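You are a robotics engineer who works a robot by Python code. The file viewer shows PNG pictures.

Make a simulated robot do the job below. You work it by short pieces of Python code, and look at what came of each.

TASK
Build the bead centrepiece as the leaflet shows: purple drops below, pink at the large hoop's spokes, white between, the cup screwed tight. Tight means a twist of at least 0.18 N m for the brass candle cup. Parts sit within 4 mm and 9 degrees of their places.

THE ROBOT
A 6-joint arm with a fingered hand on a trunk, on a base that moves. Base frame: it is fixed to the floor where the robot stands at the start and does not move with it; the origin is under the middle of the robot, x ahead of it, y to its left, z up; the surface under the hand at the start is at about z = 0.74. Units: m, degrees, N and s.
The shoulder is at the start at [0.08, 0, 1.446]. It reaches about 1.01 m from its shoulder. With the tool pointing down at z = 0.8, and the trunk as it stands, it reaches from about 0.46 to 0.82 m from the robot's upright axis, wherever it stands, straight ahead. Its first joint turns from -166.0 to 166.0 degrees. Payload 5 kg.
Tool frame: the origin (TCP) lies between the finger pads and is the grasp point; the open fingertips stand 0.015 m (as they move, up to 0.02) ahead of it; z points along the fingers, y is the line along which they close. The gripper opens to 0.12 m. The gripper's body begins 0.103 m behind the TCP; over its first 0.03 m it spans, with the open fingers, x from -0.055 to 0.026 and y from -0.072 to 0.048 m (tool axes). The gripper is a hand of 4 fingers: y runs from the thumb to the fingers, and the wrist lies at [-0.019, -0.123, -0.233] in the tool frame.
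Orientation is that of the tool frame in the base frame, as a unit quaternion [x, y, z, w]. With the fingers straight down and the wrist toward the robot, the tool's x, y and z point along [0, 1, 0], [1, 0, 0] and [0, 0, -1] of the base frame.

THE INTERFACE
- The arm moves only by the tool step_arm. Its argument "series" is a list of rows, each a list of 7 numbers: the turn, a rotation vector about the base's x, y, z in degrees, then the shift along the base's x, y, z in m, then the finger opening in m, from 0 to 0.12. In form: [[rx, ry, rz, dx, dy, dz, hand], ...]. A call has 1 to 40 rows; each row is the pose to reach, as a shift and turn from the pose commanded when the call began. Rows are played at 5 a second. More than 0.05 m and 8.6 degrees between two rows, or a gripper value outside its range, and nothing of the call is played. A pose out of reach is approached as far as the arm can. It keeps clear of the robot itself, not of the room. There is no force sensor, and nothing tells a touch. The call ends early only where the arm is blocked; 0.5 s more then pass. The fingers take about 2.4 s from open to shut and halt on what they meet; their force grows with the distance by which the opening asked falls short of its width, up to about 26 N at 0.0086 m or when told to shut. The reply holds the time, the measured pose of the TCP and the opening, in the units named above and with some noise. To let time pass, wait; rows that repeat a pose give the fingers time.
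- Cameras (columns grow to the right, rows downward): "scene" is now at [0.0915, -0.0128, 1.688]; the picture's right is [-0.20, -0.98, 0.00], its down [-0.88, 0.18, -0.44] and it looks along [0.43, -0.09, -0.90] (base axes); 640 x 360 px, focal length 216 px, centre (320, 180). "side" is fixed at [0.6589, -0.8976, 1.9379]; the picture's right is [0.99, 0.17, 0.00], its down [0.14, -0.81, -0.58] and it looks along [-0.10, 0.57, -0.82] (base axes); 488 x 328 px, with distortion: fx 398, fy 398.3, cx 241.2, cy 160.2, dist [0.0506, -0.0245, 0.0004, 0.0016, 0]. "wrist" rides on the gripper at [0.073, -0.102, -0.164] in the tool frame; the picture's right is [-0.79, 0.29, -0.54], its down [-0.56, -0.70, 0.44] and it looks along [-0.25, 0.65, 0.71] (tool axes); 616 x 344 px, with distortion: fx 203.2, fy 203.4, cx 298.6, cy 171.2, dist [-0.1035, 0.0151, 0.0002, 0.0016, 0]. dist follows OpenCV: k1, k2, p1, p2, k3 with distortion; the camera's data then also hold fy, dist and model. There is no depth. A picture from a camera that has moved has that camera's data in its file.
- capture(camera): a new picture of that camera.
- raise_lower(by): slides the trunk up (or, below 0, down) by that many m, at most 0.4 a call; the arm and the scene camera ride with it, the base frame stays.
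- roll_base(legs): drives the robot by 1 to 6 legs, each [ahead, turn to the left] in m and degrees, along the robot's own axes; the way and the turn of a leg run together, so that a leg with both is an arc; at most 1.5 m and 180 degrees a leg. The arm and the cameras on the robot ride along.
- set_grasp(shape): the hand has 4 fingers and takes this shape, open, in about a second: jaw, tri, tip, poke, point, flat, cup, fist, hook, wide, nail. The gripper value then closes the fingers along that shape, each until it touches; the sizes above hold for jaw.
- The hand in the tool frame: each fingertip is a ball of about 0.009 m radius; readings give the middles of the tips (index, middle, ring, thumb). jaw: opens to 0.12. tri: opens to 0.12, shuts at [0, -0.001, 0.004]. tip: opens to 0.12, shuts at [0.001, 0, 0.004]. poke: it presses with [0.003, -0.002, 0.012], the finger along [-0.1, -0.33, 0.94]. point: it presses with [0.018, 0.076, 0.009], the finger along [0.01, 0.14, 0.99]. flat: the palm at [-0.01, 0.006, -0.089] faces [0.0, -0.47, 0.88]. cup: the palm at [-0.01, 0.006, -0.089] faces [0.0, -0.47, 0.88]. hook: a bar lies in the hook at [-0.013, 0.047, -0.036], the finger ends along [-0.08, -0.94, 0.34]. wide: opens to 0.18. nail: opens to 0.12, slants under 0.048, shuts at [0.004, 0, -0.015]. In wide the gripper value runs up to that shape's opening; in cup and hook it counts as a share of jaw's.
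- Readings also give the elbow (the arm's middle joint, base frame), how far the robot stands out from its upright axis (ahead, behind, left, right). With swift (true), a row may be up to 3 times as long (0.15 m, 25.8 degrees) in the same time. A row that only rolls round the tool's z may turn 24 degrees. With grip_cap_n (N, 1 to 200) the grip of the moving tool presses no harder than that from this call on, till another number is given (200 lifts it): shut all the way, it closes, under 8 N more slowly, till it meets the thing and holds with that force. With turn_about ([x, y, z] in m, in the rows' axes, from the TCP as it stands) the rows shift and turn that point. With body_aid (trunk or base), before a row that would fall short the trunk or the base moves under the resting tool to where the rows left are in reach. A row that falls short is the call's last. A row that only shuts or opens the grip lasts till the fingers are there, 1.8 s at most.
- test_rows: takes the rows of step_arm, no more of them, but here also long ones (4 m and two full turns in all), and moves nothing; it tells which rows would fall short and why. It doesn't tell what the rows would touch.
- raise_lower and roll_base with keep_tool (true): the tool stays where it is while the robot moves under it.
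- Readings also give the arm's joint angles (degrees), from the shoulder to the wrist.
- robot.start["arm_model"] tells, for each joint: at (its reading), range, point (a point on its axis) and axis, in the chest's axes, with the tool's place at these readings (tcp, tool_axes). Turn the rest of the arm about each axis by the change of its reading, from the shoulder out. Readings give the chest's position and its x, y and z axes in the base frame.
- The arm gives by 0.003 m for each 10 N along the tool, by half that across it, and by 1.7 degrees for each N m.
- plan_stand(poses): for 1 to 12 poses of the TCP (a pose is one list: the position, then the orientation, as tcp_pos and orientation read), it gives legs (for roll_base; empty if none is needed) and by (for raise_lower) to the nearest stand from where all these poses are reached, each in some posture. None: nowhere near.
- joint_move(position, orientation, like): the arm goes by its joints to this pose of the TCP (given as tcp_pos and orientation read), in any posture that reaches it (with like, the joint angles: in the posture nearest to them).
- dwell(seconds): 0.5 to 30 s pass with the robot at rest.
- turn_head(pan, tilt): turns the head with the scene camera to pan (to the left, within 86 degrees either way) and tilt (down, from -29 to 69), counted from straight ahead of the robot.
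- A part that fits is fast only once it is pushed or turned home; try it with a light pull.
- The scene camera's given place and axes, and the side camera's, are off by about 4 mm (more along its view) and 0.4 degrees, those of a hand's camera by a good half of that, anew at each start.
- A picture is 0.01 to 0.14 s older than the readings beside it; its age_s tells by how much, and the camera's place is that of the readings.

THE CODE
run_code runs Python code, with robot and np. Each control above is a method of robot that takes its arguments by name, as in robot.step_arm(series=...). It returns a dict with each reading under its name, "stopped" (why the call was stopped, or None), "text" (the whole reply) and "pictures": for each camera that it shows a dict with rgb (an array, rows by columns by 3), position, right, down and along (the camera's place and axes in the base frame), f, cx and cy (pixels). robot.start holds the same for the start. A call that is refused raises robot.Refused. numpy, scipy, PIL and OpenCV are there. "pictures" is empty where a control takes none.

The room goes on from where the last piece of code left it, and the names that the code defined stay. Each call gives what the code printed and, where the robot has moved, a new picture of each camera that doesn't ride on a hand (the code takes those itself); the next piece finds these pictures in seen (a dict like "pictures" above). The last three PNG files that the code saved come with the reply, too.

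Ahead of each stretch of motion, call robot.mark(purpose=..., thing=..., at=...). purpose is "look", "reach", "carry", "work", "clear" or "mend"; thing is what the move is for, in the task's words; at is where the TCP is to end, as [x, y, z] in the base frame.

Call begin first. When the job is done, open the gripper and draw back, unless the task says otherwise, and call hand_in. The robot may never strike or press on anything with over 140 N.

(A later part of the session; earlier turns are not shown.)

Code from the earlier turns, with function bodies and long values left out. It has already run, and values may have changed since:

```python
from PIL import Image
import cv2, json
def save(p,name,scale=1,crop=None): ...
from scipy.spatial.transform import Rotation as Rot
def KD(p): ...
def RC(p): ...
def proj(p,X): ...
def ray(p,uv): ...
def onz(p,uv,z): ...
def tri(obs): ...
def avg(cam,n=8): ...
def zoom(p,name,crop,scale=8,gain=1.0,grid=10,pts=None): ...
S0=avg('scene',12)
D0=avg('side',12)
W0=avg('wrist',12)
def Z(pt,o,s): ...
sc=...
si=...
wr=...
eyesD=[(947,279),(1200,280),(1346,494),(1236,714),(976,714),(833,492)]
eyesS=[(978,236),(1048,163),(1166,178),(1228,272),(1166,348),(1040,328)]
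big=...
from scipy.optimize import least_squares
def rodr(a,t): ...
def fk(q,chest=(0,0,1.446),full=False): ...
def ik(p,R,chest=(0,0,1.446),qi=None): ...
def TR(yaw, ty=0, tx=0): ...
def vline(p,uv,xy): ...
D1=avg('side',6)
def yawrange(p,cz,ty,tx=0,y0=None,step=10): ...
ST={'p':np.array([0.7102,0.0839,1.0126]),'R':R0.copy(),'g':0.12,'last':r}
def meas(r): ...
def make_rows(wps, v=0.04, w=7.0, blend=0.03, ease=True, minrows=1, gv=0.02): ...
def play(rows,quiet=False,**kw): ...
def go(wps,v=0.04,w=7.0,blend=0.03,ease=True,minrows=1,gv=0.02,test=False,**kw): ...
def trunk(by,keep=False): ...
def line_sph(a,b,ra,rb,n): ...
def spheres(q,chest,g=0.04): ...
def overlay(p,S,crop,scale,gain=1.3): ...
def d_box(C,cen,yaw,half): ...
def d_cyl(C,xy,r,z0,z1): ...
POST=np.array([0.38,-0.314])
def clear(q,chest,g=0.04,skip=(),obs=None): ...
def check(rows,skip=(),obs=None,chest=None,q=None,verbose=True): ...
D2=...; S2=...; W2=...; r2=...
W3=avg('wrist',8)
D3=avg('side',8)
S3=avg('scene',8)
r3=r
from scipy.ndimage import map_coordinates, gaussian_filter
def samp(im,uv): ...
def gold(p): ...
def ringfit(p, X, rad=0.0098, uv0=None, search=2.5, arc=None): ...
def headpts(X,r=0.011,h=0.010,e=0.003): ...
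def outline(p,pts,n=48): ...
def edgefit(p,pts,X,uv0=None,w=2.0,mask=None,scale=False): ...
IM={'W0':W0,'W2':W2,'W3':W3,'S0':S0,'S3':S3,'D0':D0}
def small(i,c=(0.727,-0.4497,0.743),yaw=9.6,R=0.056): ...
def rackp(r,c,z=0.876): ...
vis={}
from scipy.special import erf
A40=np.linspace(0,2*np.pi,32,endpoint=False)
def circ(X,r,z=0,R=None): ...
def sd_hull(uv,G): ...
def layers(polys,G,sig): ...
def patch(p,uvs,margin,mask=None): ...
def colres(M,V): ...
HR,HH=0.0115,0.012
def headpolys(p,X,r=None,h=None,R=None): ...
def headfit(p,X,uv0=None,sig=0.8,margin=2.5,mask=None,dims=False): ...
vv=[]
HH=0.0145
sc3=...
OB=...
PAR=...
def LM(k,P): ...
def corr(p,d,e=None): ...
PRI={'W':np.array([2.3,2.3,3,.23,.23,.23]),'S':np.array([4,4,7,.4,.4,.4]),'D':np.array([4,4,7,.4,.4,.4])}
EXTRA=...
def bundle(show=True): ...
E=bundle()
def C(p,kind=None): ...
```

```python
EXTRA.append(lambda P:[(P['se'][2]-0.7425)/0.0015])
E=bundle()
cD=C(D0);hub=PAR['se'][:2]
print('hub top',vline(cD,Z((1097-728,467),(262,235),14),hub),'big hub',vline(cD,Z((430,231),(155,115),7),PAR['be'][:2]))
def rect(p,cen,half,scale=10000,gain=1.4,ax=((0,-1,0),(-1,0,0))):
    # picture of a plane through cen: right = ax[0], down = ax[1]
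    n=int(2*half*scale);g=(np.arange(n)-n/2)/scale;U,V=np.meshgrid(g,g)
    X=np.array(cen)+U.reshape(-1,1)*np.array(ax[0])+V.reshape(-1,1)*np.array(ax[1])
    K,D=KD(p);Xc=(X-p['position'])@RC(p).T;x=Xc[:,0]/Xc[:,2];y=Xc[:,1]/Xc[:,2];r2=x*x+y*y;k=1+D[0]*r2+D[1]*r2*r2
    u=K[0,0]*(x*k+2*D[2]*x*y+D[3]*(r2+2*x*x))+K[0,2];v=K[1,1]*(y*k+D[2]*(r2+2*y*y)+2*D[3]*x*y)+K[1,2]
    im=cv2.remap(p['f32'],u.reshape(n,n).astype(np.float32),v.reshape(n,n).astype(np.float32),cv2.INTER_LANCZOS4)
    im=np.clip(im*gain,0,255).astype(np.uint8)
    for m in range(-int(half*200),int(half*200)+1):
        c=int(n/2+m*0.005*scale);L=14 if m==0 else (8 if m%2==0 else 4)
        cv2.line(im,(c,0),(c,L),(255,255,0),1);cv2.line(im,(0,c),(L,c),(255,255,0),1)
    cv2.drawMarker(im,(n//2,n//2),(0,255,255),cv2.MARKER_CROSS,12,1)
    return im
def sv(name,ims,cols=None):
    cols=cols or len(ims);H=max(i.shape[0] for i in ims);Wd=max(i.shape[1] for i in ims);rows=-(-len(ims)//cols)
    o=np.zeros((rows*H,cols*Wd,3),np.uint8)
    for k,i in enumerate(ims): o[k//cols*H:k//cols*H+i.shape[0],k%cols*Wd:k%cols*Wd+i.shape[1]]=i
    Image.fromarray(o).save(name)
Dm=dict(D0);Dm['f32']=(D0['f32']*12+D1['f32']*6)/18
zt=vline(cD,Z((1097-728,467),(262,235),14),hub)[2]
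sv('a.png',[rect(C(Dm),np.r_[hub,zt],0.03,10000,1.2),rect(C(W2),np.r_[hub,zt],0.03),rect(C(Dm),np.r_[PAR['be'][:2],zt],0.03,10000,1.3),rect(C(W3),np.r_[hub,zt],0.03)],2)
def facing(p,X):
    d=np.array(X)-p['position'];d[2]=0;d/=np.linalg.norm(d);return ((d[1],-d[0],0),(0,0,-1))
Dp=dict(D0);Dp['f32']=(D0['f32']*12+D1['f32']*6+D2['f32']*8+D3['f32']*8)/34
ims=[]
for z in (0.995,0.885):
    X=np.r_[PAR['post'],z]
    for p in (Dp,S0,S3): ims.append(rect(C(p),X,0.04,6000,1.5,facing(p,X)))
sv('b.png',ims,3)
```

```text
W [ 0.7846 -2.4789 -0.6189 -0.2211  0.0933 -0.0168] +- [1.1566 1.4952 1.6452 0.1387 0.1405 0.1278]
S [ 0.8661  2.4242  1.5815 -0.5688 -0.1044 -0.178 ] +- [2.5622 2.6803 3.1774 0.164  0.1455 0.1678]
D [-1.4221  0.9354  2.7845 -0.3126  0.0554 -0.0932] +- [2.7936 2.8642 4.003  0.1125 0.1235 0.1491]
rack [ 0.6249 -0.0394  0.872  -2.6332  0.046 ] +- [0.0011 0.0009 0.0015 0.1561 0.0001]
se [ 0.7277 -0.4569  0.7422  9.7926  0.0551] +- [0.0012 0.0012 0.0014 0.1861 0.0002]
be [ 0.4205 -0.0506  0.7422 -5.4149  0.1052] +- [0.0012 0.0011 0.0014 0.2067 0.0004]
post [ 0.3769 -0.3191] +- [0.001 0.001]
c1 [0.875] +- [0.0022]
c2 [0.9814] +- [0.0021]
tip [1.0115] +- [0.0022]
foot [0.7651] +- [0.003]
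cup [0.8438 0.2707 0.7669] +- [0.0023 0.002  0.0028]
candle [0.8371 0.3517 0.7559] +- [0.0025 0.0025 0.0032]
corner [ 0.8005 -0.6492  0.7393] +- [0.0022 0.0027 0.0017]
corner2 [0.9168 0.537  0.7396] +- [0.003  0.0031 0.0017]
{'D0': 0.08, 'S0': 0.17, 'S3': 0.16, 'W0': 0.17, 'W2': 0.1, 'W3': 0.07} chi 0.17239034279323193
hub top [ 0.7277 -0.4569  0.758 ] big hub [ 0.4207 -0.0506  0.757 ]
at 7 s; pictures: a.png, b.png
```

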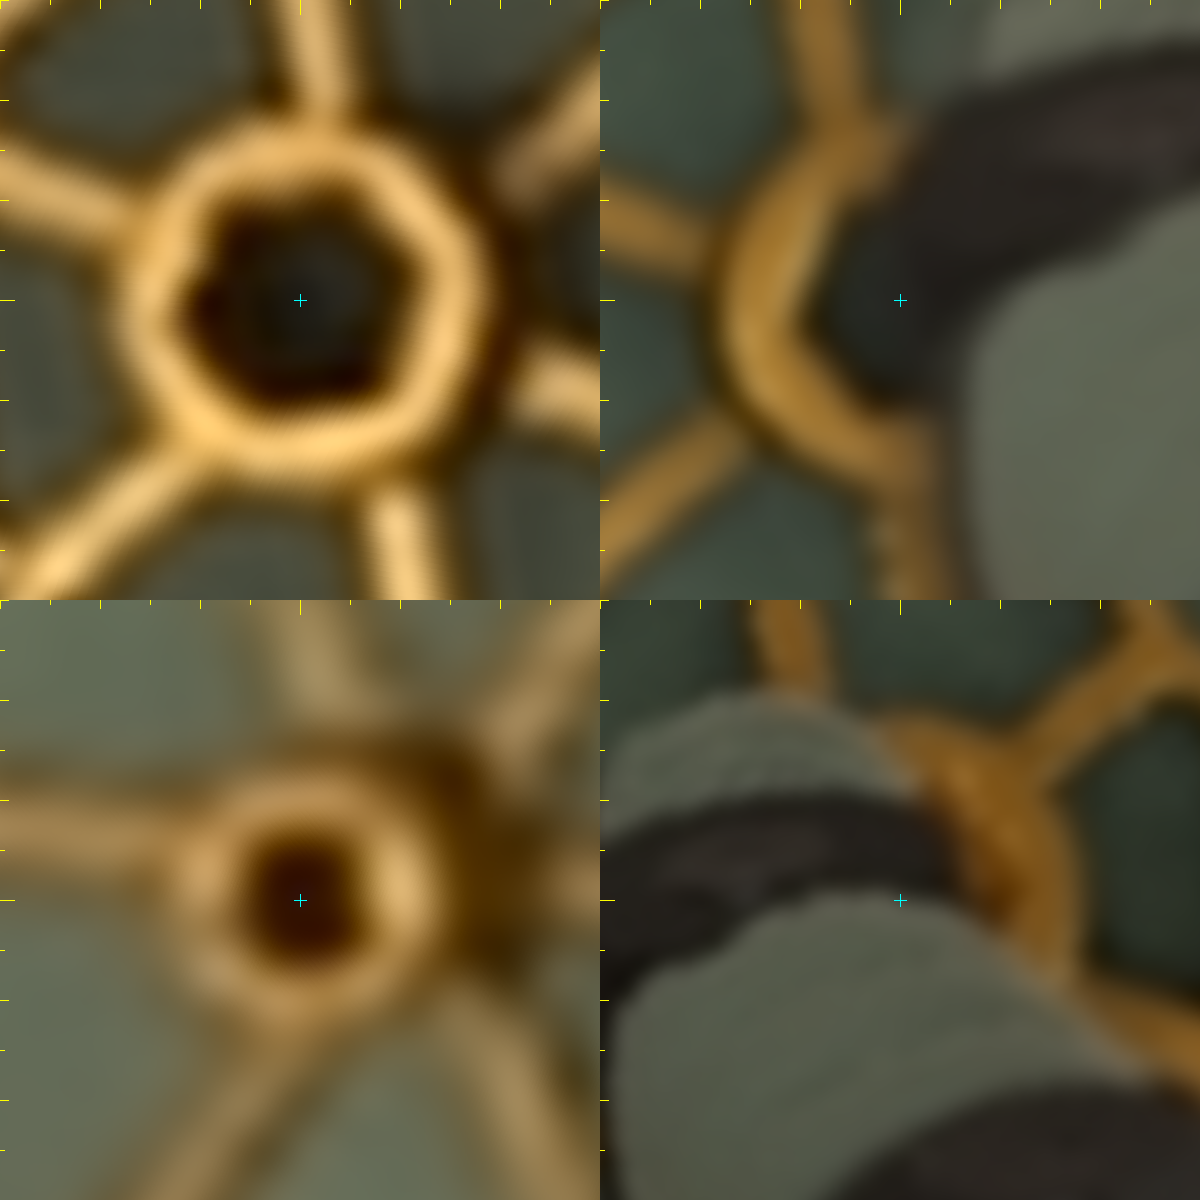

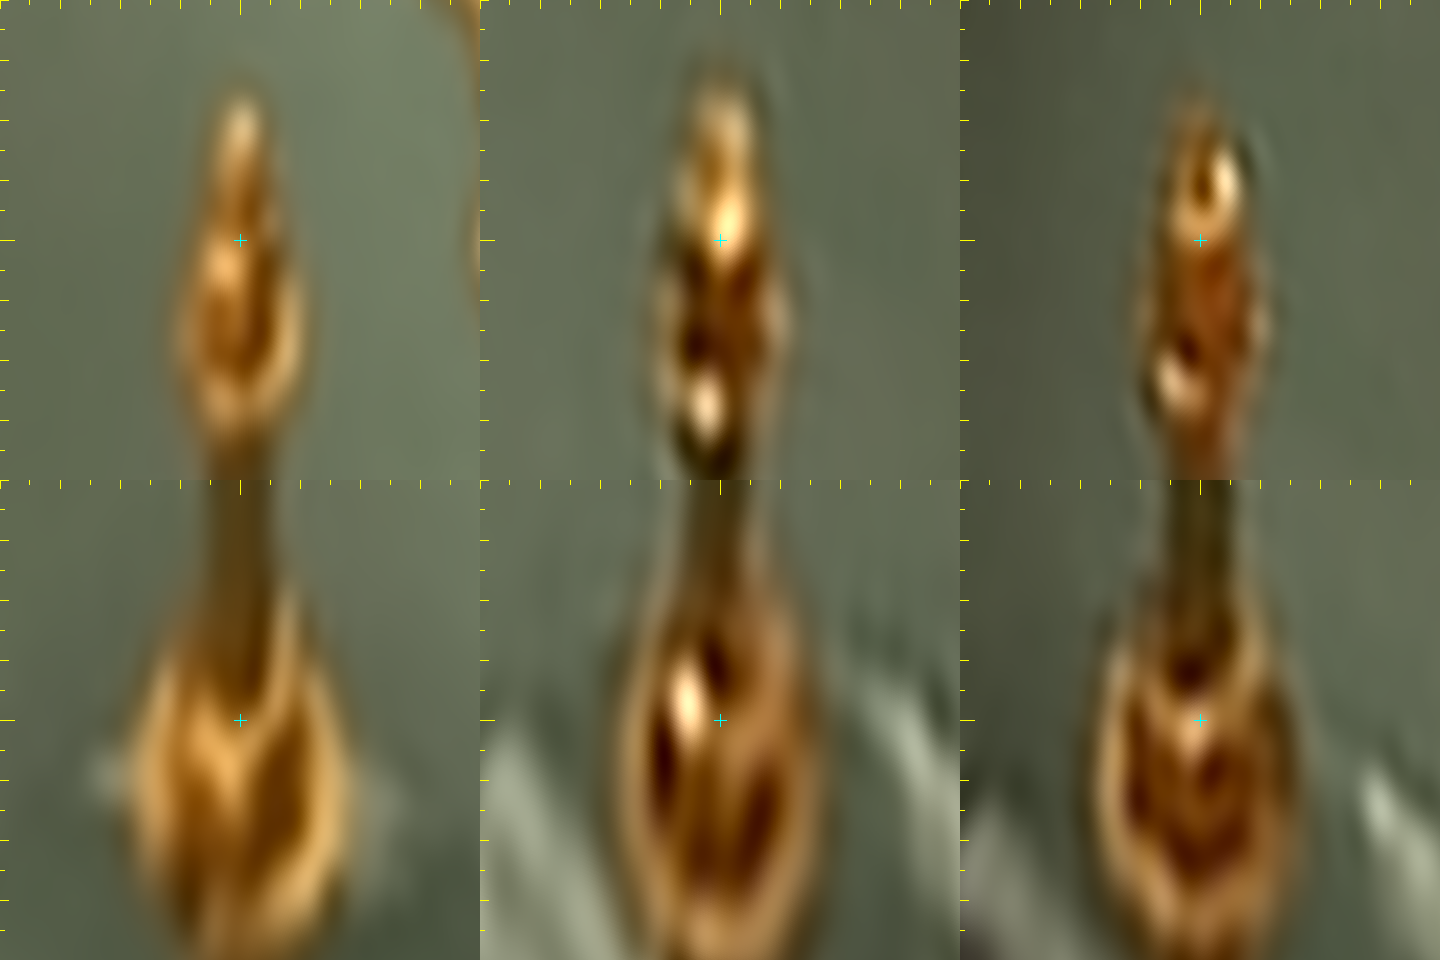

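```python
POST[:]=PAR['post']
MID=np.array([0.0003,-0.0012,0.0045])
Rg=TR(-80.5,28)
pg=np.r_[PAR['se'][:2],0.7525]-Rg@MID
ST['p']=ST['p']+np.array([0,0.0008,0.0003])   # measured offset of the tracked pose
rows=make_rows([(pg+[0,0,0.04],Rg,0.058),(pg,Rg,0.058)],v=0.025,blend=0.015)
check(rows,('indextip','thumbtip'))
robot.mark(purpose='reach',thing='small hoop',at=pg.tolist())
r=play(rows)
W4=avg('wrist',8);D4=avg('side',6);r4=r
def tips(r):
    p,R=meas(r);return np.array([p+R@np.array(r['fingertips'][k]) for k in (0,3)])
print(tips(r),tips(r).mean(0))
pts=np.vstack([circ(np.r_[PAR['se'][:2],0.758],0.0175)]+[circ(LM(('se',i),PAR),0.0098) for i in range(6)]+[tips(r)])
zoom(W4,'a.png',(210,140,370,300),7,1.5,10,proj(C(W4),pts))
zoom(D4,'b.png',(240,200,330,300),10,1.3,10,proj(C(D4),tips(r)))
```

```text
rows 7 ik 0.0 {'post': (26, 'fore', 3), 'rack': (34, 'wrist', 6), 'wall': (85, 'index', 4), 'leaflet': (333, 'elbow', 0), 'table': (19, 'curl', 6)} qmin [ 35.  36.  42. -15. -59.  59.] qmax [ 36.  39.  67. -13. -37.  63.]
t 8.6 n 7 p [ 0.725  -0.4585  0.7542] err mm [-0.6 -0.1 -2.1] rot [0.02 0.12 0.32] w 0.0574 tips [-0.0003, 0.0378, 0.0055] [0.0006, -0.039, 0.0045] chest 1.3366 q [35.7, 38.8, 0.0, 42.4, -14.7, -37.7, 62.2]
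[[ 0.7337 -0.4953  0.7492]
 [ 0.7209 -0.4196  0.7505]] [ 0.7273 -0.4575  0.7499]
at 9 s; pictures: scene, side, a.png, b.png
```

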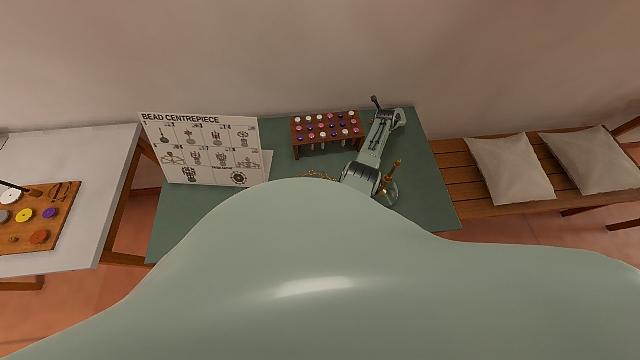

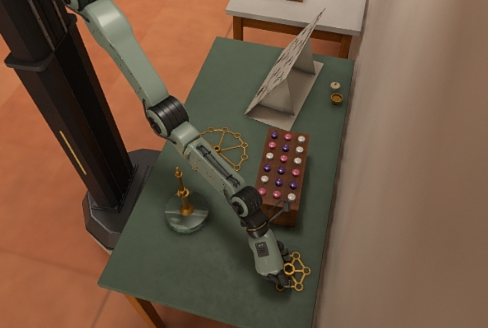

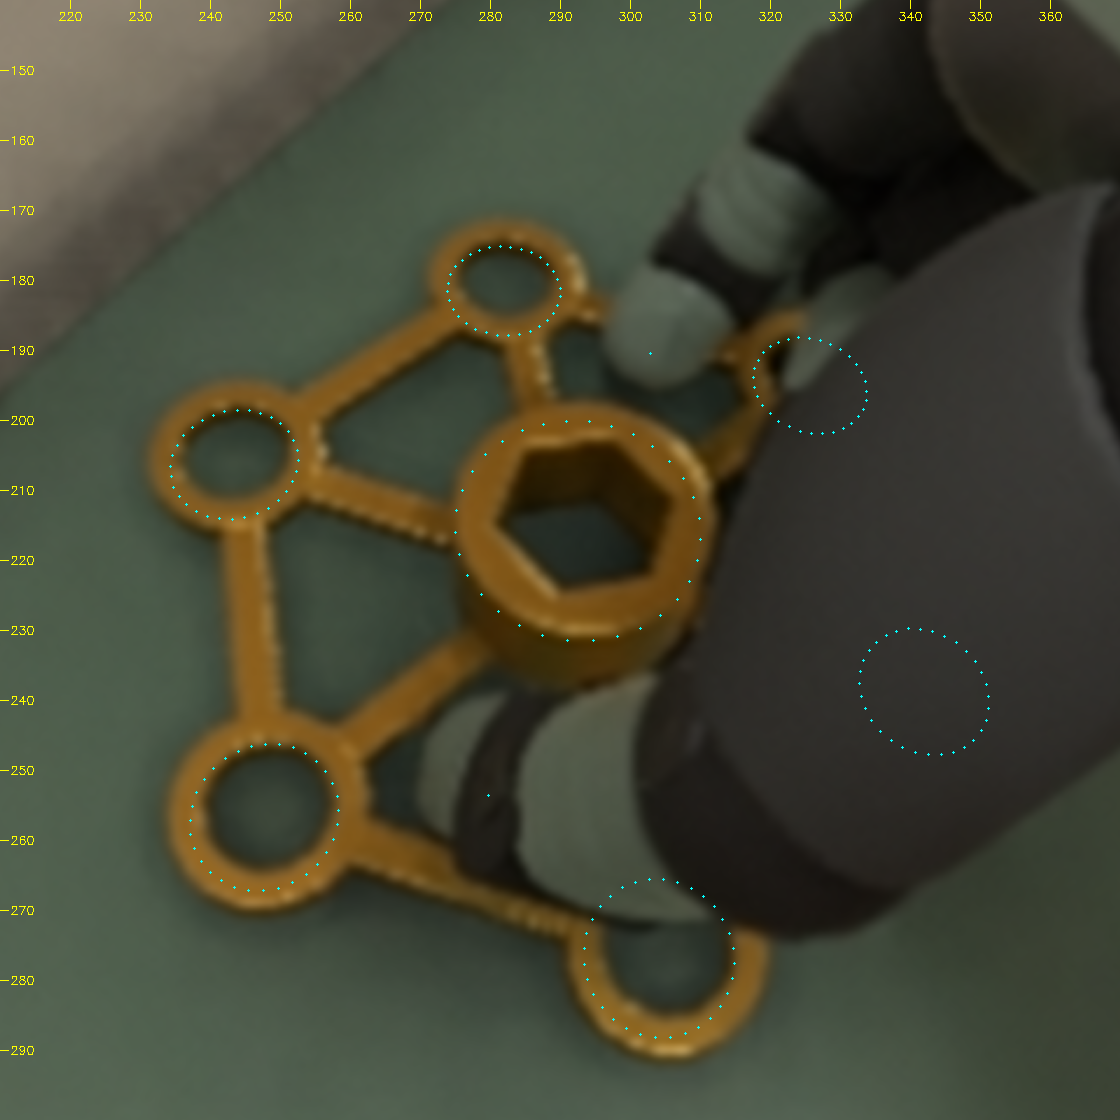

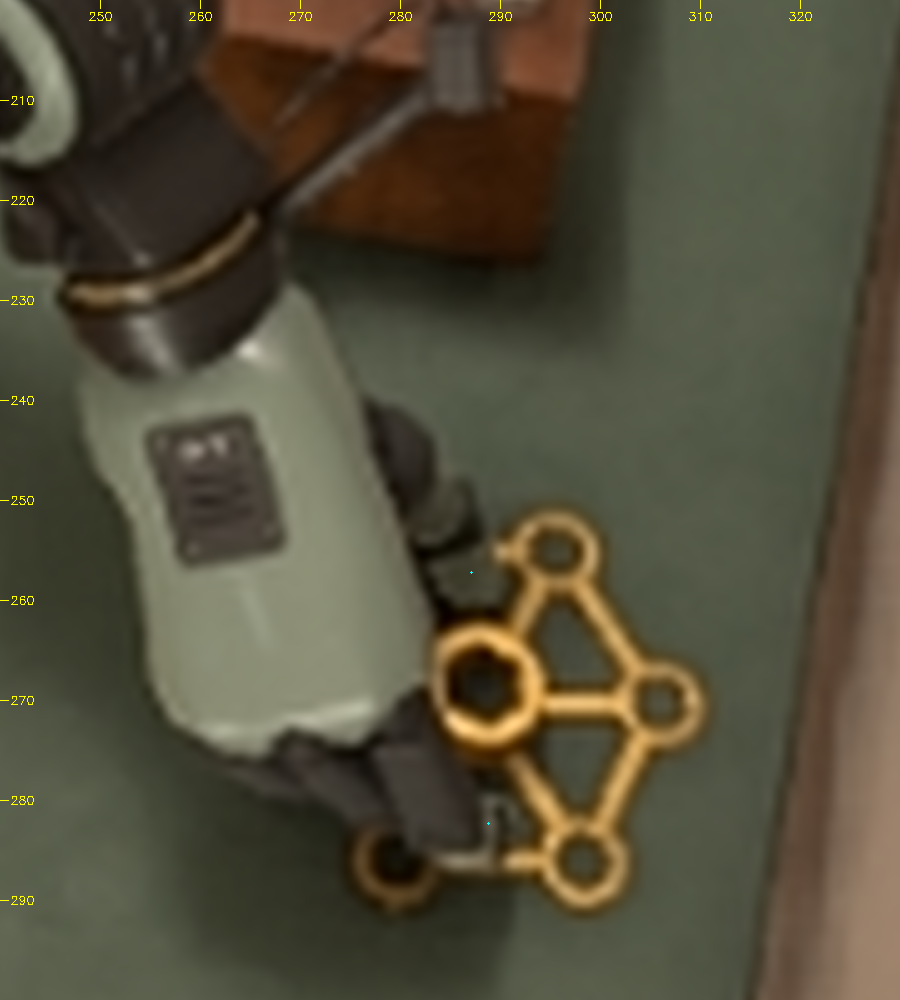

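```python
ps=[robot.capture(camera='wrist')['pictures']['wrist'] for i in range(4)]
print(W4['position'],[p['position'] for p in ps],r['pictures'].keys())
W4=avg('wrist',8)
for W,rr in ((W0,robot.start),(W2,r2),(W3,r3),(W4,r4)):
    p,R=meas(rr);print(R.T@(W['position']-p),Rot.from_matrix(R.T@RC(W).T).as_rotvec(degrees=True))
IM['W4']=W4
for i in (5,0,1):
    X=LM(('se',i),PAR);u=ringfit(W4,X,0.0102,proj(C(W4),X)[0],2.0);OB.append(('W4',('se',i),u,0.25));print(i,u,proj(C(W4),X)[0])
E=bundle()
pts=np.vstack([circ(np.r_[PAR['se'][:2],0.758],0.018)]+[circ(LM(('se',i),PAR),0.0102) for i in range(6)]+[tips(r)])
zoom(W4,'a.png',(225,160,335,280),10,1.8,10,proj(C(W4),pts))
```

```text
[ 0.6959 -0.3607  0.9357] [array([ 0.6959, -0.3607,  0.9357]), array([ 0.6959, -0.3607,  0.9357]), array([ 0.6959, -0.3607,  0.9357]), array([ 0.6959, -0.3607,  0.9357])] dict_keys([])
[ 0.0722 -0.1022 -0.1639] [-34.7994  48.1208 140.5531]
[ 0.0721 -0.1007 -0.1639] [-34.7945  48.2995 140.3953]
[ 0.0722 -0.1021 -0.1635] [-34.6689  48.1717 140.6587]
[ 0.0742 -0.1015 -0.166 ] [-34.7853  48.2697 140.6684]
5 [282.11   180.0362] [281.9493 181.3612]
0 [243.7194 204.8855] [243.4444 206.1391]
1 [248.2674 255.2454] [247.7424 256.4454]
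W [ 0.3752 -0.8391 -0.2007 -0.1084  0.174  -0.0262] +- [1.0423 1.2582 1.5276 0.1074 0.127  0.1259]
S [ 0.7179  2.5411  3.0442 -0.5617 -0.08   -0.1988] +- [2.5547 2.6726 2.8814 0.1641 0.145  0.1665]
D [-1.2142  1.1342  5.1221 -0.3101  0.0425 -0.1005] +- [2.7889 2.8521 3.4691 0.1124 0.1234 0.147 ]
rack [ 0.6247 -0.0397  0.8719 -2.6188  0.0459] +- [0.0011 0.0008 0.0015 0.1541 0.0001]
se [ 0.7273 -0.4566  0.7427  9.8191  0.0549] +- [0.0012 0.0012 0.0013 0.1789 0.0002]
be [ 0.4207 -0.0512  0.7427 -5.4034  0.105 ] +- [0.0011 0.0011 0.0014 0.2053 0.0004]
post [ 0.3772 -0.3189] +- [0.0009 0.0009]
c1 [0.8749] +- [0.0022]
c2 [0.9811] +- [0.0021]
tip [1.0112] +- [0.0021]
foot [0.7652] +- [0.003]
cup [0.843  0.2696 0.7672] +- [0.0023 0.0018 0.0027]
candle [0.8363 0.3503 0.7564] +- [0.0025 0.0023 0.0032]
corner [ 0.8001 -0.6485  0.7398] +- [0.0021 0.0026 0.0016]
corner2 [0.9158 0.5351 0.7402] +- [0.003  0.0027 0.0016]
{'D0': 0.08, 'S0': 0.18, 'S3': 0.16, 'W0': 0.18, 'W2': 0.08, 'W3': 0.1, 'W4': 0.13} chi 0.1861761928304586
at 9 s; pictures: a.png
```

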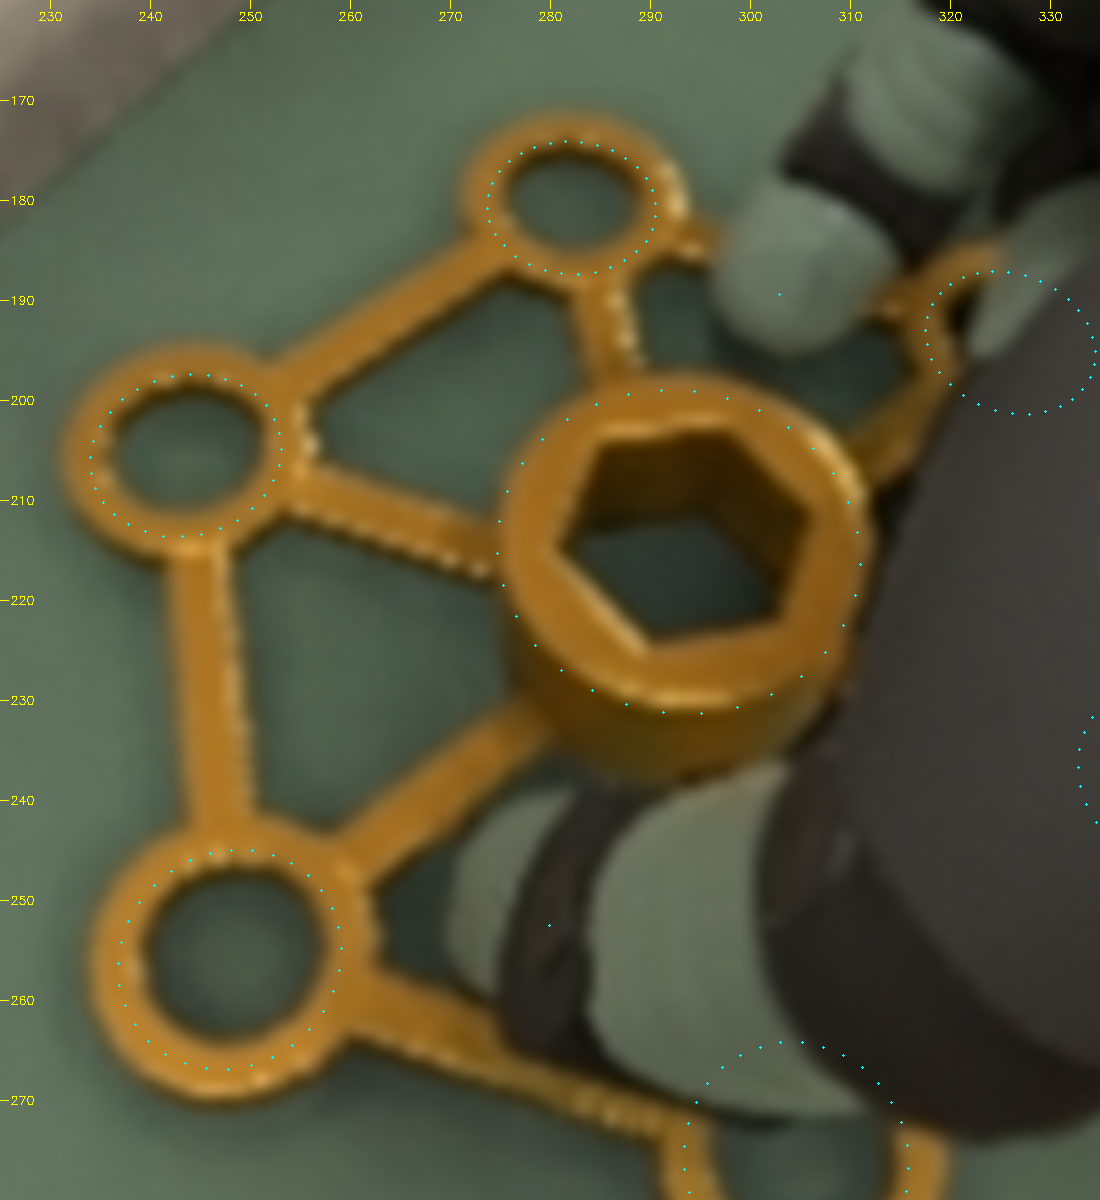

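```python
import time
MT=np.array([0.0722,-0.1022,-0.1638]);MR=Rot.from_rotvec([-34.765,48.2,140.57],degrees=True).as_matrix()
def tcp_of(W):
    R=RC(W).T@MR.T;return W['position']-R@MT,R
def wtips(W,r):
    p,R=tcp_of(W);return np.array([p+R@np.array(r['fingertips'][k]) for k in (0,3)])
p,R=tcp_of(W4);print(p,(p-ST['p'])*1000,Rot.from_matrix(R@ST['R'].T).as_rotvec(degrees=True),wtips(W4,r),wtips(W4,r).mean(0))
hx=[Z(a,(225,160),10) for a in [(600,437),(727,423),(813,510),(783,622),(646,648),(555,548)]]
for z in (0.758,0.76):
    H=onz(C(W4),hx,z);d=H-H.mean(0);print(H.mean(0),np.linalg.norm(d,axis=1),np.degrees(np.arctan2(d[:,1],d[:,0]))%60)
def look(n=6,cams=('wrist',),wait=0.6):
    time.sleep(wait);o=[avg(c,n) for c in cams];return o[0] if len(o)==1 else o
def grip(g,cap=None,n=1):
    kw={} if cap is None else {'grip_cap_n':cap}
    return play([[0,0,0,0,0,0,g]]*n,**kw)
r=grip(0.0,15)
W5=look();r5=r
zoom(W5,'a.png',(225,160,335,280),10,1.8,10,proj(C(W5),np.vstack([pts[:-2],wtips(W5,r)])))
print(wtips(W5,r),wtips(W5,r).mean(0))
```

```text
[ 0.7259 -0.4591  0.7571] [ 0.2613 -0.6759  0.7432] [0.0347 0.0807 0.2117] [[ 0.7345 -0.496   0.752 ]
 [ 0.7219 -0.4202  0.7534]] [ 0.7282 -0.4581  0.7527]
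[ 0.7274 -0.4583  0.758 ] [0.0136 0.0133 0.013  0.0135 0.0137 0.0134] [38.7462 39.3155 39.6637 40.8306 40.2739 39.27  ]
[ 0.727  -0.4572  0.76  ] [0.0134 0.0131 0.0129 0.0133 0.0135 0.0132] [38.7462 39.3155 39.6637 40.8306 40.2739 39.27  ]
t 10.1 n 1 p [ 0.7247 -0.4586  0.7537] err mm [-0.9 -0.2 -2.6] rot [0.09 0.02 0.1 ] w 0.0356 tips [0.0012, 0.0225, 0.0042] [0.0011, -0.03, 0.0027] chest 1.3365 q [35.7, 38.8, 0.0, 42.4, -14.6, -37.8, 62.1]
[[ 0.7323 -0.4808  0.7534]
 [ 0.7227 -0.4291  0.7548]] [ 0.7275 -0.455   0.7541]
at 10 s; pictures: scene, side, a.png
```

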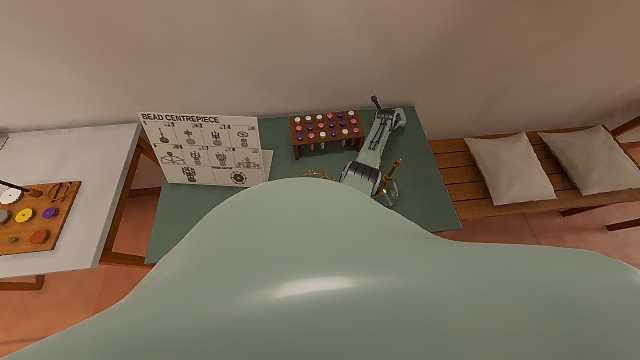

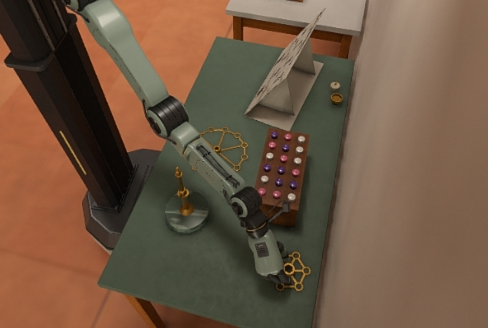

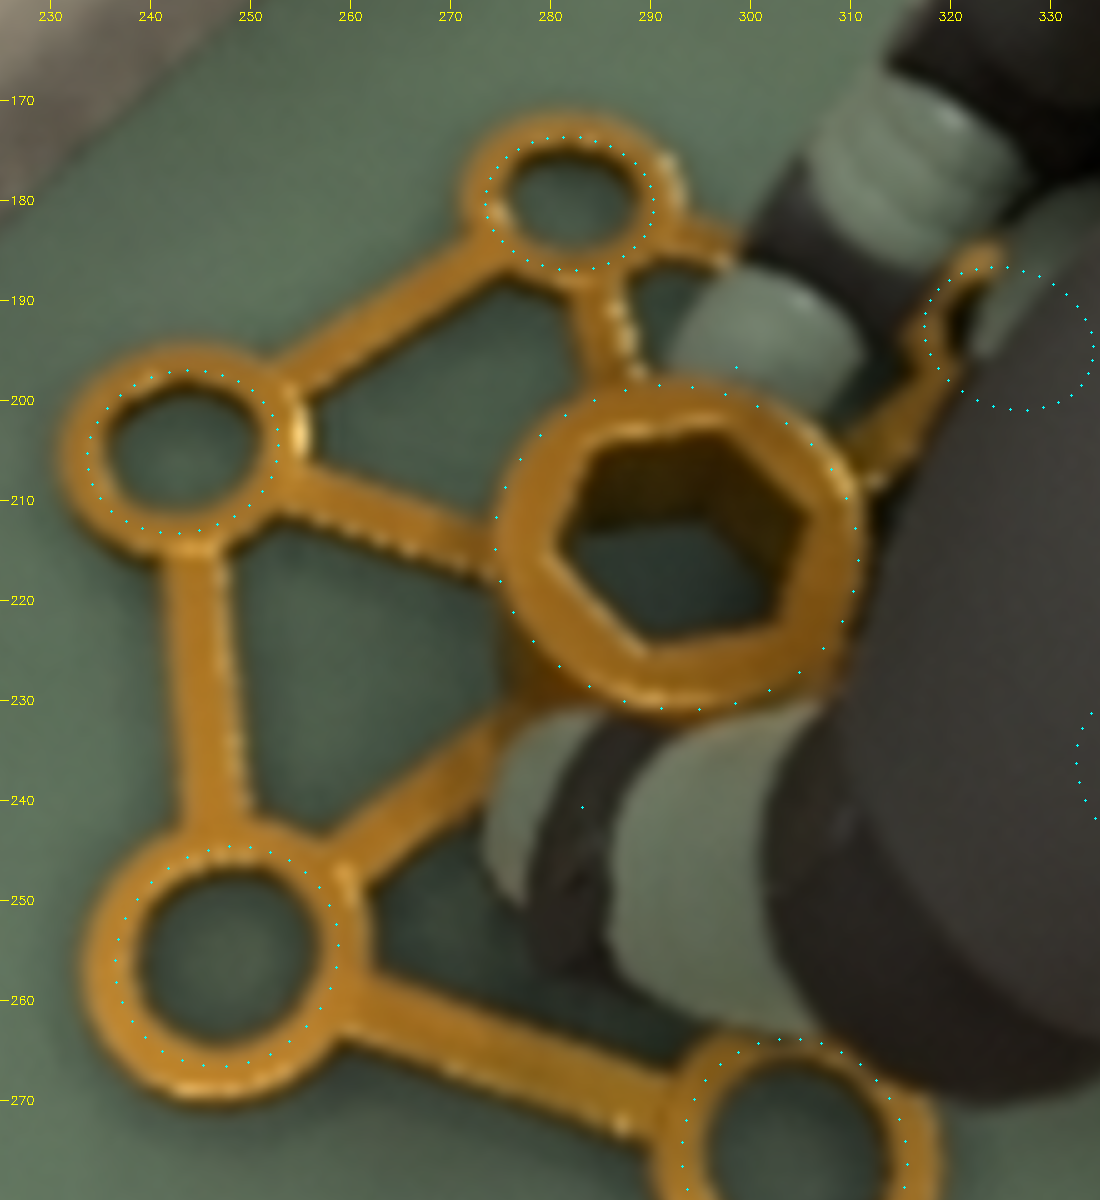

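```python
LOG=[(W0,robot.start),(W2,r2),(W3,r3),(W4,r4),(W5,r5)]
for W,rr in LOG:
    p,R=meas(rr);pc,Rc=tcp_of(W);pf,Rf=fk(np.array(rr['joint angles']),np.array(rr['chest position']))
    print('read',p,'cam-read',(pc-p)*1000,'fk-read',(pf-p)*1000,'rot',Rot.from_matrix(Rc@R.T).as_rotvec(degrees=True),Rot.from_matrix(Rf@R.T).as_rotvec(degrees=True),rr['chest position'],rr['robot x, y, heading'],rr['elbow'])
print(r5['text'])
t=robot.test_rows(series=[[0,0,0,0,0,0,0.0]]);print(t['text'])
print(S0['position'],S2['position'],S3['position'],seen['scene']['position'])
```

```text
read [0.7105 0.0842 1.0125] cam-read [-0.1285 -0.1225  0.0739] fk-read [-0.2469 -0.2908  0.8415] rot [-0.0474  0.0482  0.0073] [-0.0091 -0.0496  0.006 ] [0.0005, -0.0004, 1.446] [-0.0027, 0.0004, 0.1] [0.2817, 0.027, 1.0903]
read [ 0.7219 -0.449   0.9854] cam-read [ 0.0536 -1.9666  0.2654] fk-read [-0.6944 -1.5569 -0.4224] rot [-0.1459  0.0419  0.0773] [-0.1099 -0.0743 -0.0413] [0.0005, -0.0005, 1.446] [-0.0027, 0.0004, 0.1] [0.2991, -0.1522, 1.1364]
read [ 0.722  -0.449   0.8759] cam-read [ 0.4059  0.0944 -0.3307] fk-read [-1.4127  0.2815  1.0829] rot [ 0.0692 -0.0763 -0.0115] [-0.105  -0.0963 -0.0695] [-0.0008, 0.0007, 1.3365] [-0.0027, 0.0004, 0.1] [0.299, -0.1525, 1.0265]
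read [ 0.725  -0.4585  0.7542] cam-read [ 0.8507 -0.6095  2.8757] fk-read [-0.8378  0.5271  2.6853] rot [ 0.0109 -0.044  -0.111 ] [ 0.0067 -0.1199 -0.1124] [-0.0008, 0.0008, 1.3366] [-0.0027, 0.0004, 0.1] [0.3119, -0.1677, 1.0433]
read [ 0.7247 -0.4586  0.7537] cam-read [ 0.8571 -0.4968  2.8714] fk-read [-0.4461  0.7013  2.7423] rot [0.0518 0.1073 0.0826] [0.0286 0.0621 0.1419] [-0.0005, 0.0005, 1.3365] [-0.0027, 0.0004, 0.1] [0.3119, -0.1677, 1.0433]
time_s: 10.1
tcp_pos: [0.7247, -0.4586, 0.7537]
orientation: [0.967, 0.081, 0.241, -0.021]
grip_width: 0.0356
shape: tip
fingertips: [[0.0012, 0.0225, 0.0042], [-0.012, -0.0044, -0.0575], [-0.0321, -0.0077, -0.067], [0.0011, -0.03, 0.0027]]
joint angles: [35.7, 38.8, 0.0, 42.4, -14.6, -37.8, 62.1]
elbow: [0.3119, -0.1677, 1.0433]
joints allow a turn about the tool's z of: [30.0, -20.0]
trunk travel left (down, up): [-0.615, 0.225]
robot x, y, heading: [-0.0027, 0.0004, 0.1]
stands out: [0.744, 0.296, 0.338, 0.521]
chest position: [-0.0005, 0.0005, 1.3365]
chest axes: [[1.0, -0.0001, 0.0], [0.0001, 1.0, 0.0002], [0.0, -0.0002, 1.0]]
head pan, tilt: [-11.8, 63.8]
every row is in reach
fingertips at the last pose, as now bent (base frame): [[0.732, -0.481, 0.753], [0.688, -0.461, 0.801], [0.664, -0.461, 0.8], [0.722, -0.429, 0.754]]
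[ 0.0915 -0.0128  1.688 ] [ 0.0913 -0.0131  1.688 ] [ 0.0911 -0.0128  1.5779] [ 0.0914 -0.0131  1.5779]
at 10 s; pictures: scene, side
```

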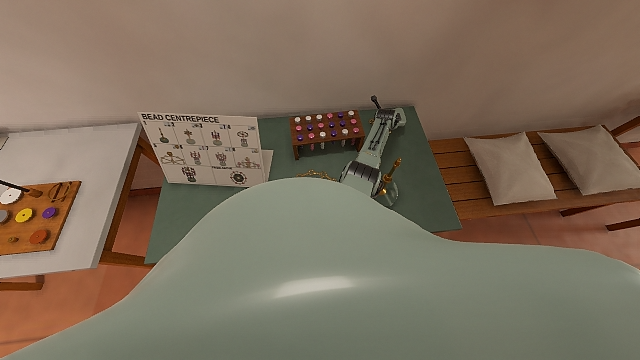

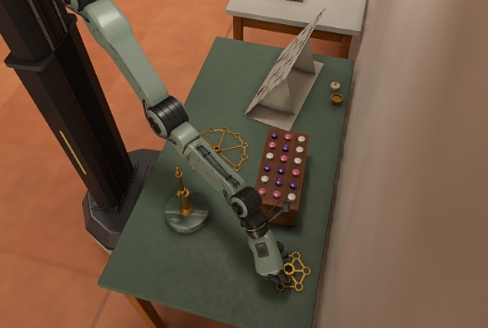

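```python
import copy
def asread(W,rr):
    p,R=meas(rr);q=dict(W);q['position']=W['position']+(p-tcp_of(W)[0]);return q
X=LM(('se',2),PAR);print(ringfit(W5,X,0.0105,proj(C(W5),X)[0],2.0,arc=None),proj(C(W5),X))
keep=(copy.deepcopy(PAR),dict(IM))
IM.update({'W2':asread(W2,r2),'W3':asread(W3,r3),'W4':asread(W4,r4),'W0':asread(W0,robot.start)})
E=bundle();print({k:PAR[k] for k in PAR if k[0]=='e'})
PAR.update(keep[0]);IM.update(keep[1]);print({k:PAR[k] for k in PAR if k[0]=='e'})
# the plate on the hand's back in the side pictures
a=zoom(D3,None,(245,205,290,270),14,1.4,10);b=zoom(D4,None,(240,225,285,290),14,1.4,10)
sv('a.png',[a,b])
```

```text
[304.6625 276.493 ] [[304.4411 275.3823]]
W [-0.9503 -2.4008 -1.4439 -0.0715  0.2729 -0.0643] +- [1.0433 1.2554 1.5254 0.1066 0.1264 0.1258]
S [ 0.1834  2.5344  0.0564 -0.5743 -0.1206 -0.1755] +- [2.5517 2.6745 2.876  0.1638 0.1445 0.1663]
D [-0.9234  0.2093  1.1842 -0.3113  0.0423 -0.0843] +- [2.7938 2.8549 3.4534 0.1122 0.1232 0.1467]
rack [ 0.6251 -0.0384  0.8721 -2.6355  0.0461] +- [0.0011 0.0008 0.0015 0.1538 0.0001]
se [ 0.7281 -0.4564  0.7419  9.7937  0.0552] +- [0.0012 0.0012 0.0013 0.1787 0.0002]
be [ 0.4203 -0.0495  0.7419 -5.4193  0.1054] +- [0.0011 0.0011 0.0014 0.2051 0.0004]
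post [ 0.3767 -0.3185] +- [0.0009 0.0009]
c1 [0.8751] +- [0.0022]
c2 [0.9817] +- [0.0021]
tip [1.0119] +- [0.0021]
foot [0.7651] +- [0.003]
cup [0.8442 0.2717 0.7671] +- [0.0023 0.0018 0.0027]
candle [0.8373 0.3526 0.7563] +- [0.0025 0.0023 0.0032]
corner [ 0.8013 -0.6497  0.7391] +- [0.0021 0.0026 0.0016]
corner2 [0.9174 0.5383 0.7394] +- [0.003  0.0027 0.0016]
{'D0': 0.08, 'S0': 0.17, 'S3': 0.16, 'W0': 0.14, 'W2': 0.06, 'W3': 0.08, 'W4': 0.14} chi 0.14944578523644703
{'eS0': array([-0.0033, -0.0231, -0.0058,  0.0112, -0.0045,  0.0024]), 'eS3': array([ 0.0044,  0.0374,  0.0059, -0.0169,  0.0033, -0.0041]), 'eW0': array([-0.0085,  0.0005,  0.0024,  0.0018, -0.0011,  0.0031]), 'eW2': array([ 0.0937,  0.0294, -0.0098, -0.0044,  0.0113, -0.0064]), 'eW3': array([ 0.1119,  0.0932,  0.0407, -0.0084,  0.0081, -0.01  ]), 'eW4': array([-0.2133, -0.1639, -0.0477,  0.0088, -0.01  ,  0.0114])}
{'eS0': array([-0.0103, -0.0061,  0.0024,  0.0068, -0.0062,  0.0011]), 'eS3': array([ 0.0144,  0.0204,  0.0032, -0.0124,  0.0054, -0.0031]), 'eW0': array([ 0.0201, -0.0219, -0.0125,  0.0021,  0.0077, -0.0057]), 'eW2': array([-0.2046,  0.2661, -0.1942, -0.044 , -0.0256,  0.0105]), 'eW3': array([ 0.2839, -0.532 ,  0.2585,  0.0609,  0.0265, -0.0086]), 'eW4': array([-0.0931,  0.2735, -0.0538, -0.0222, -0.0033,  0.003 ])}
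at 10 s; pictures: a.png
```

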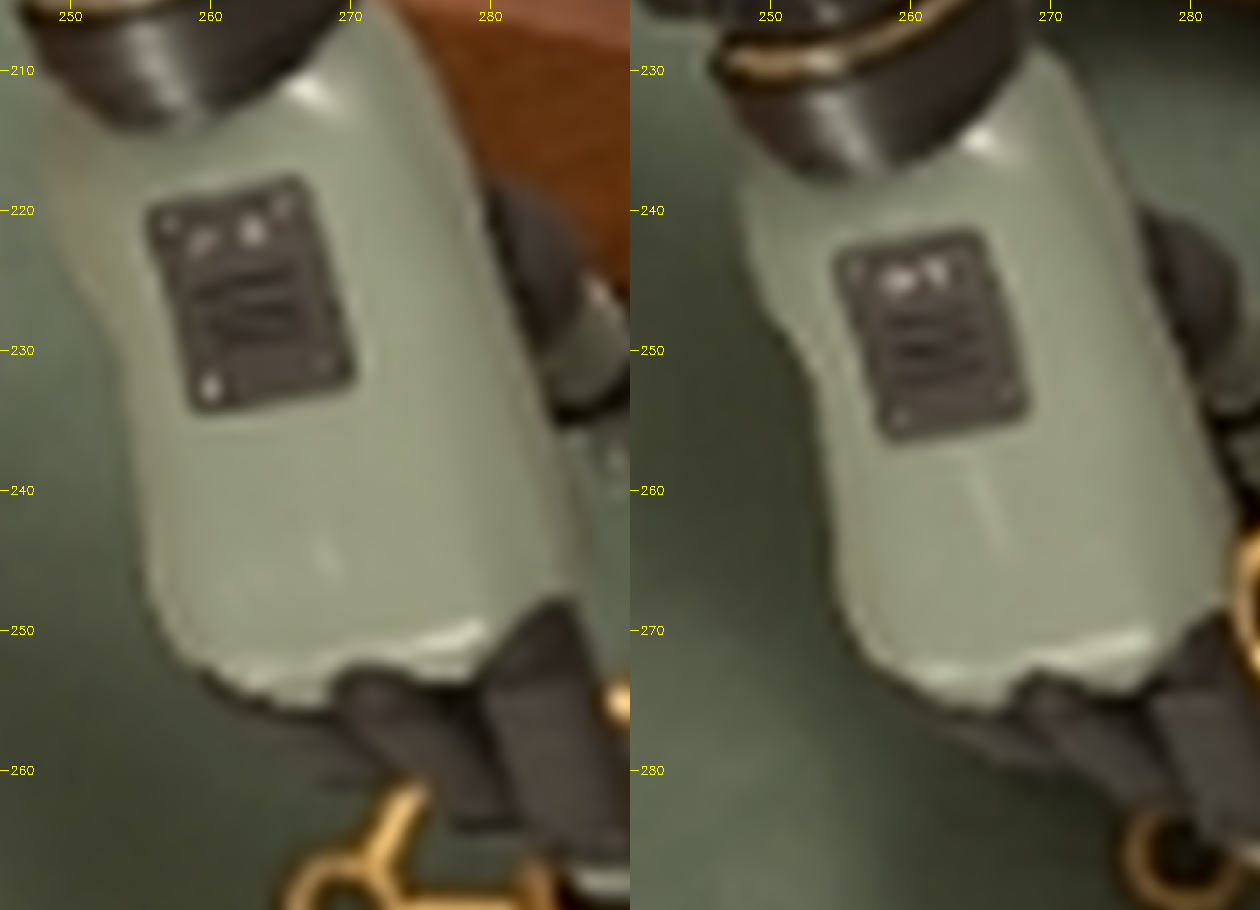

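```python
def campose(p,R,W=W0):
    q=dict(W);q['position']=np.array(p)+R@MT;M=(R@MR).T;q['right'],q['down'],q['along']=M;return q
robot.mark(purpose='carry',thing='small hoop',at=[0.377,-0.319,0.89])
r=trunk(0.222)
W6=look();r6=r;LOG.append((W6,r6));print('cam-read',(tcp_of(W6)[0]-meas(r)[0])*1000,r['grip_width'],r['fingertips'])
Rv=TR(-70.5,28);pv=np.array([0.356,-0.418,0.975])
print(proj(campose(pv,Rv),[np.r_[POST,z] for z in (0.875,0.98,1.012)]))
rows=make_rows([((0.55,-0.445,1.0),TR(-76,28),0),(pv,Rv,0)],blend=0.1)
e,b=check(rows)
zoom(W6,'a.png',(225,160,335,300),8,1.6,10)
```

```text
t 13.3 None p [ 0.7253 -0.4591  0.9761] err mm [-0.3 -0.7 -0.5] chest [0.0, 0.0002, 1.5568] [-0.837, 0.003]
cam-read [1.1505 0.8438 2.2129] 0.0332 [[0.0009, 0.0227, 0.0052], [-0.0108, -0.0025, -0.0697], [-0.0334, -0.0049, -0.0777], [0.0018, -0.0283, 0.003]]
[[224.3752 300.3656]
 [199.2927 279.9052]
 [185.564  268.2748]]
rows 12 ik 0.0 {'post': (57, 'thumb', 9), 'rack': (161, 'thumbtip', 0), 'wall': (95, 'indextip', 0), 'leaflet': (391, 'fore', 0), 'table': (222, 'indextip', 11)} qmin [ 36.  -2.  46. -14. -63.   5.] qmax [ 71.  37. 103.  26. -39.  61.]
at 13 s; pictures: scene, side, a.png
```

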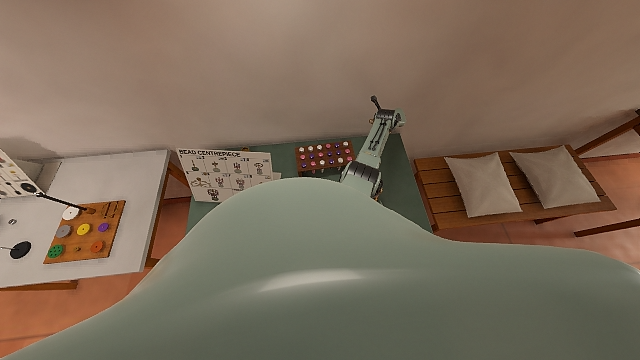

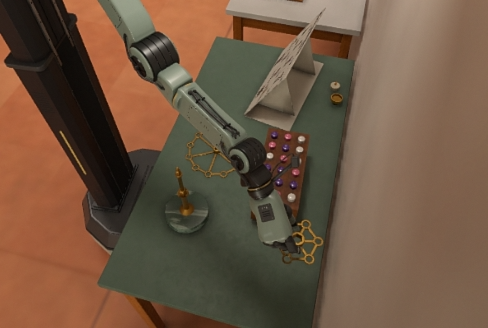

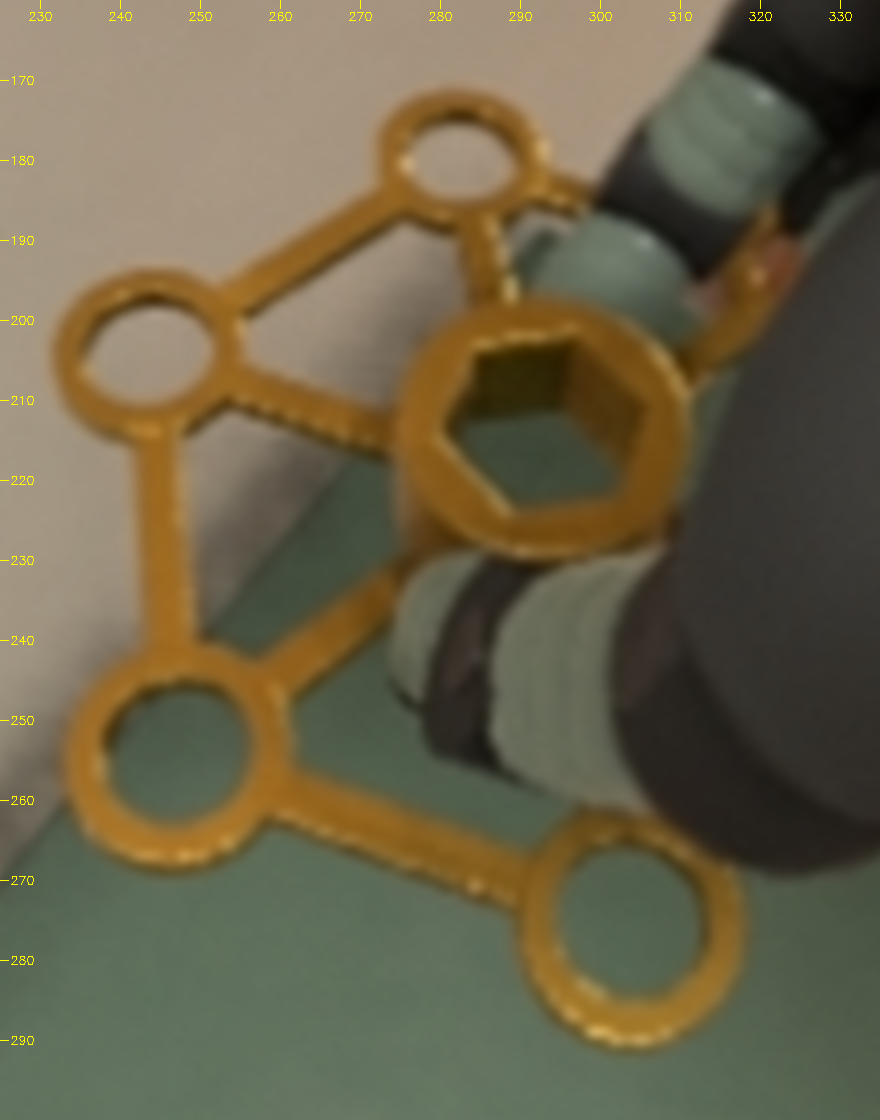

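```python
r=play(rows)
W7,D7=look(12,('wrist','side'));r7=r;LOG.append((W7,r7));print('cam-read',(tcp_of(W7)[0]-meas(r)[0])*1000)
zoom(W7,'a.png',(0,0,616,344),2.2,1.5,50)
zoom(W7,'b.png',(170,250,275,344),13,1.6,10,proj(C(W7),[np.r_[POST,z] for z in (0.875,0.981,1.012)]))
```

```text
t 16.3 n 12 p [ 0.3535 -0.4173  0.9754] err mm [-2.5  0.7  0.4] rot [-0.05  0.17  0.07] w 0.0332 tips [0.0009, 0.0227, 0.0052] [0.0018, -0.0283, 0.003] chest 1.5573 q [71.5, -2.4, 0.0, 102.8, 25.7, -62.7, 4.3]
cam-read [ 2.3901 -1.5045  1.1946]
at 16 s; pictures: scene, side, a.png, b.png
```

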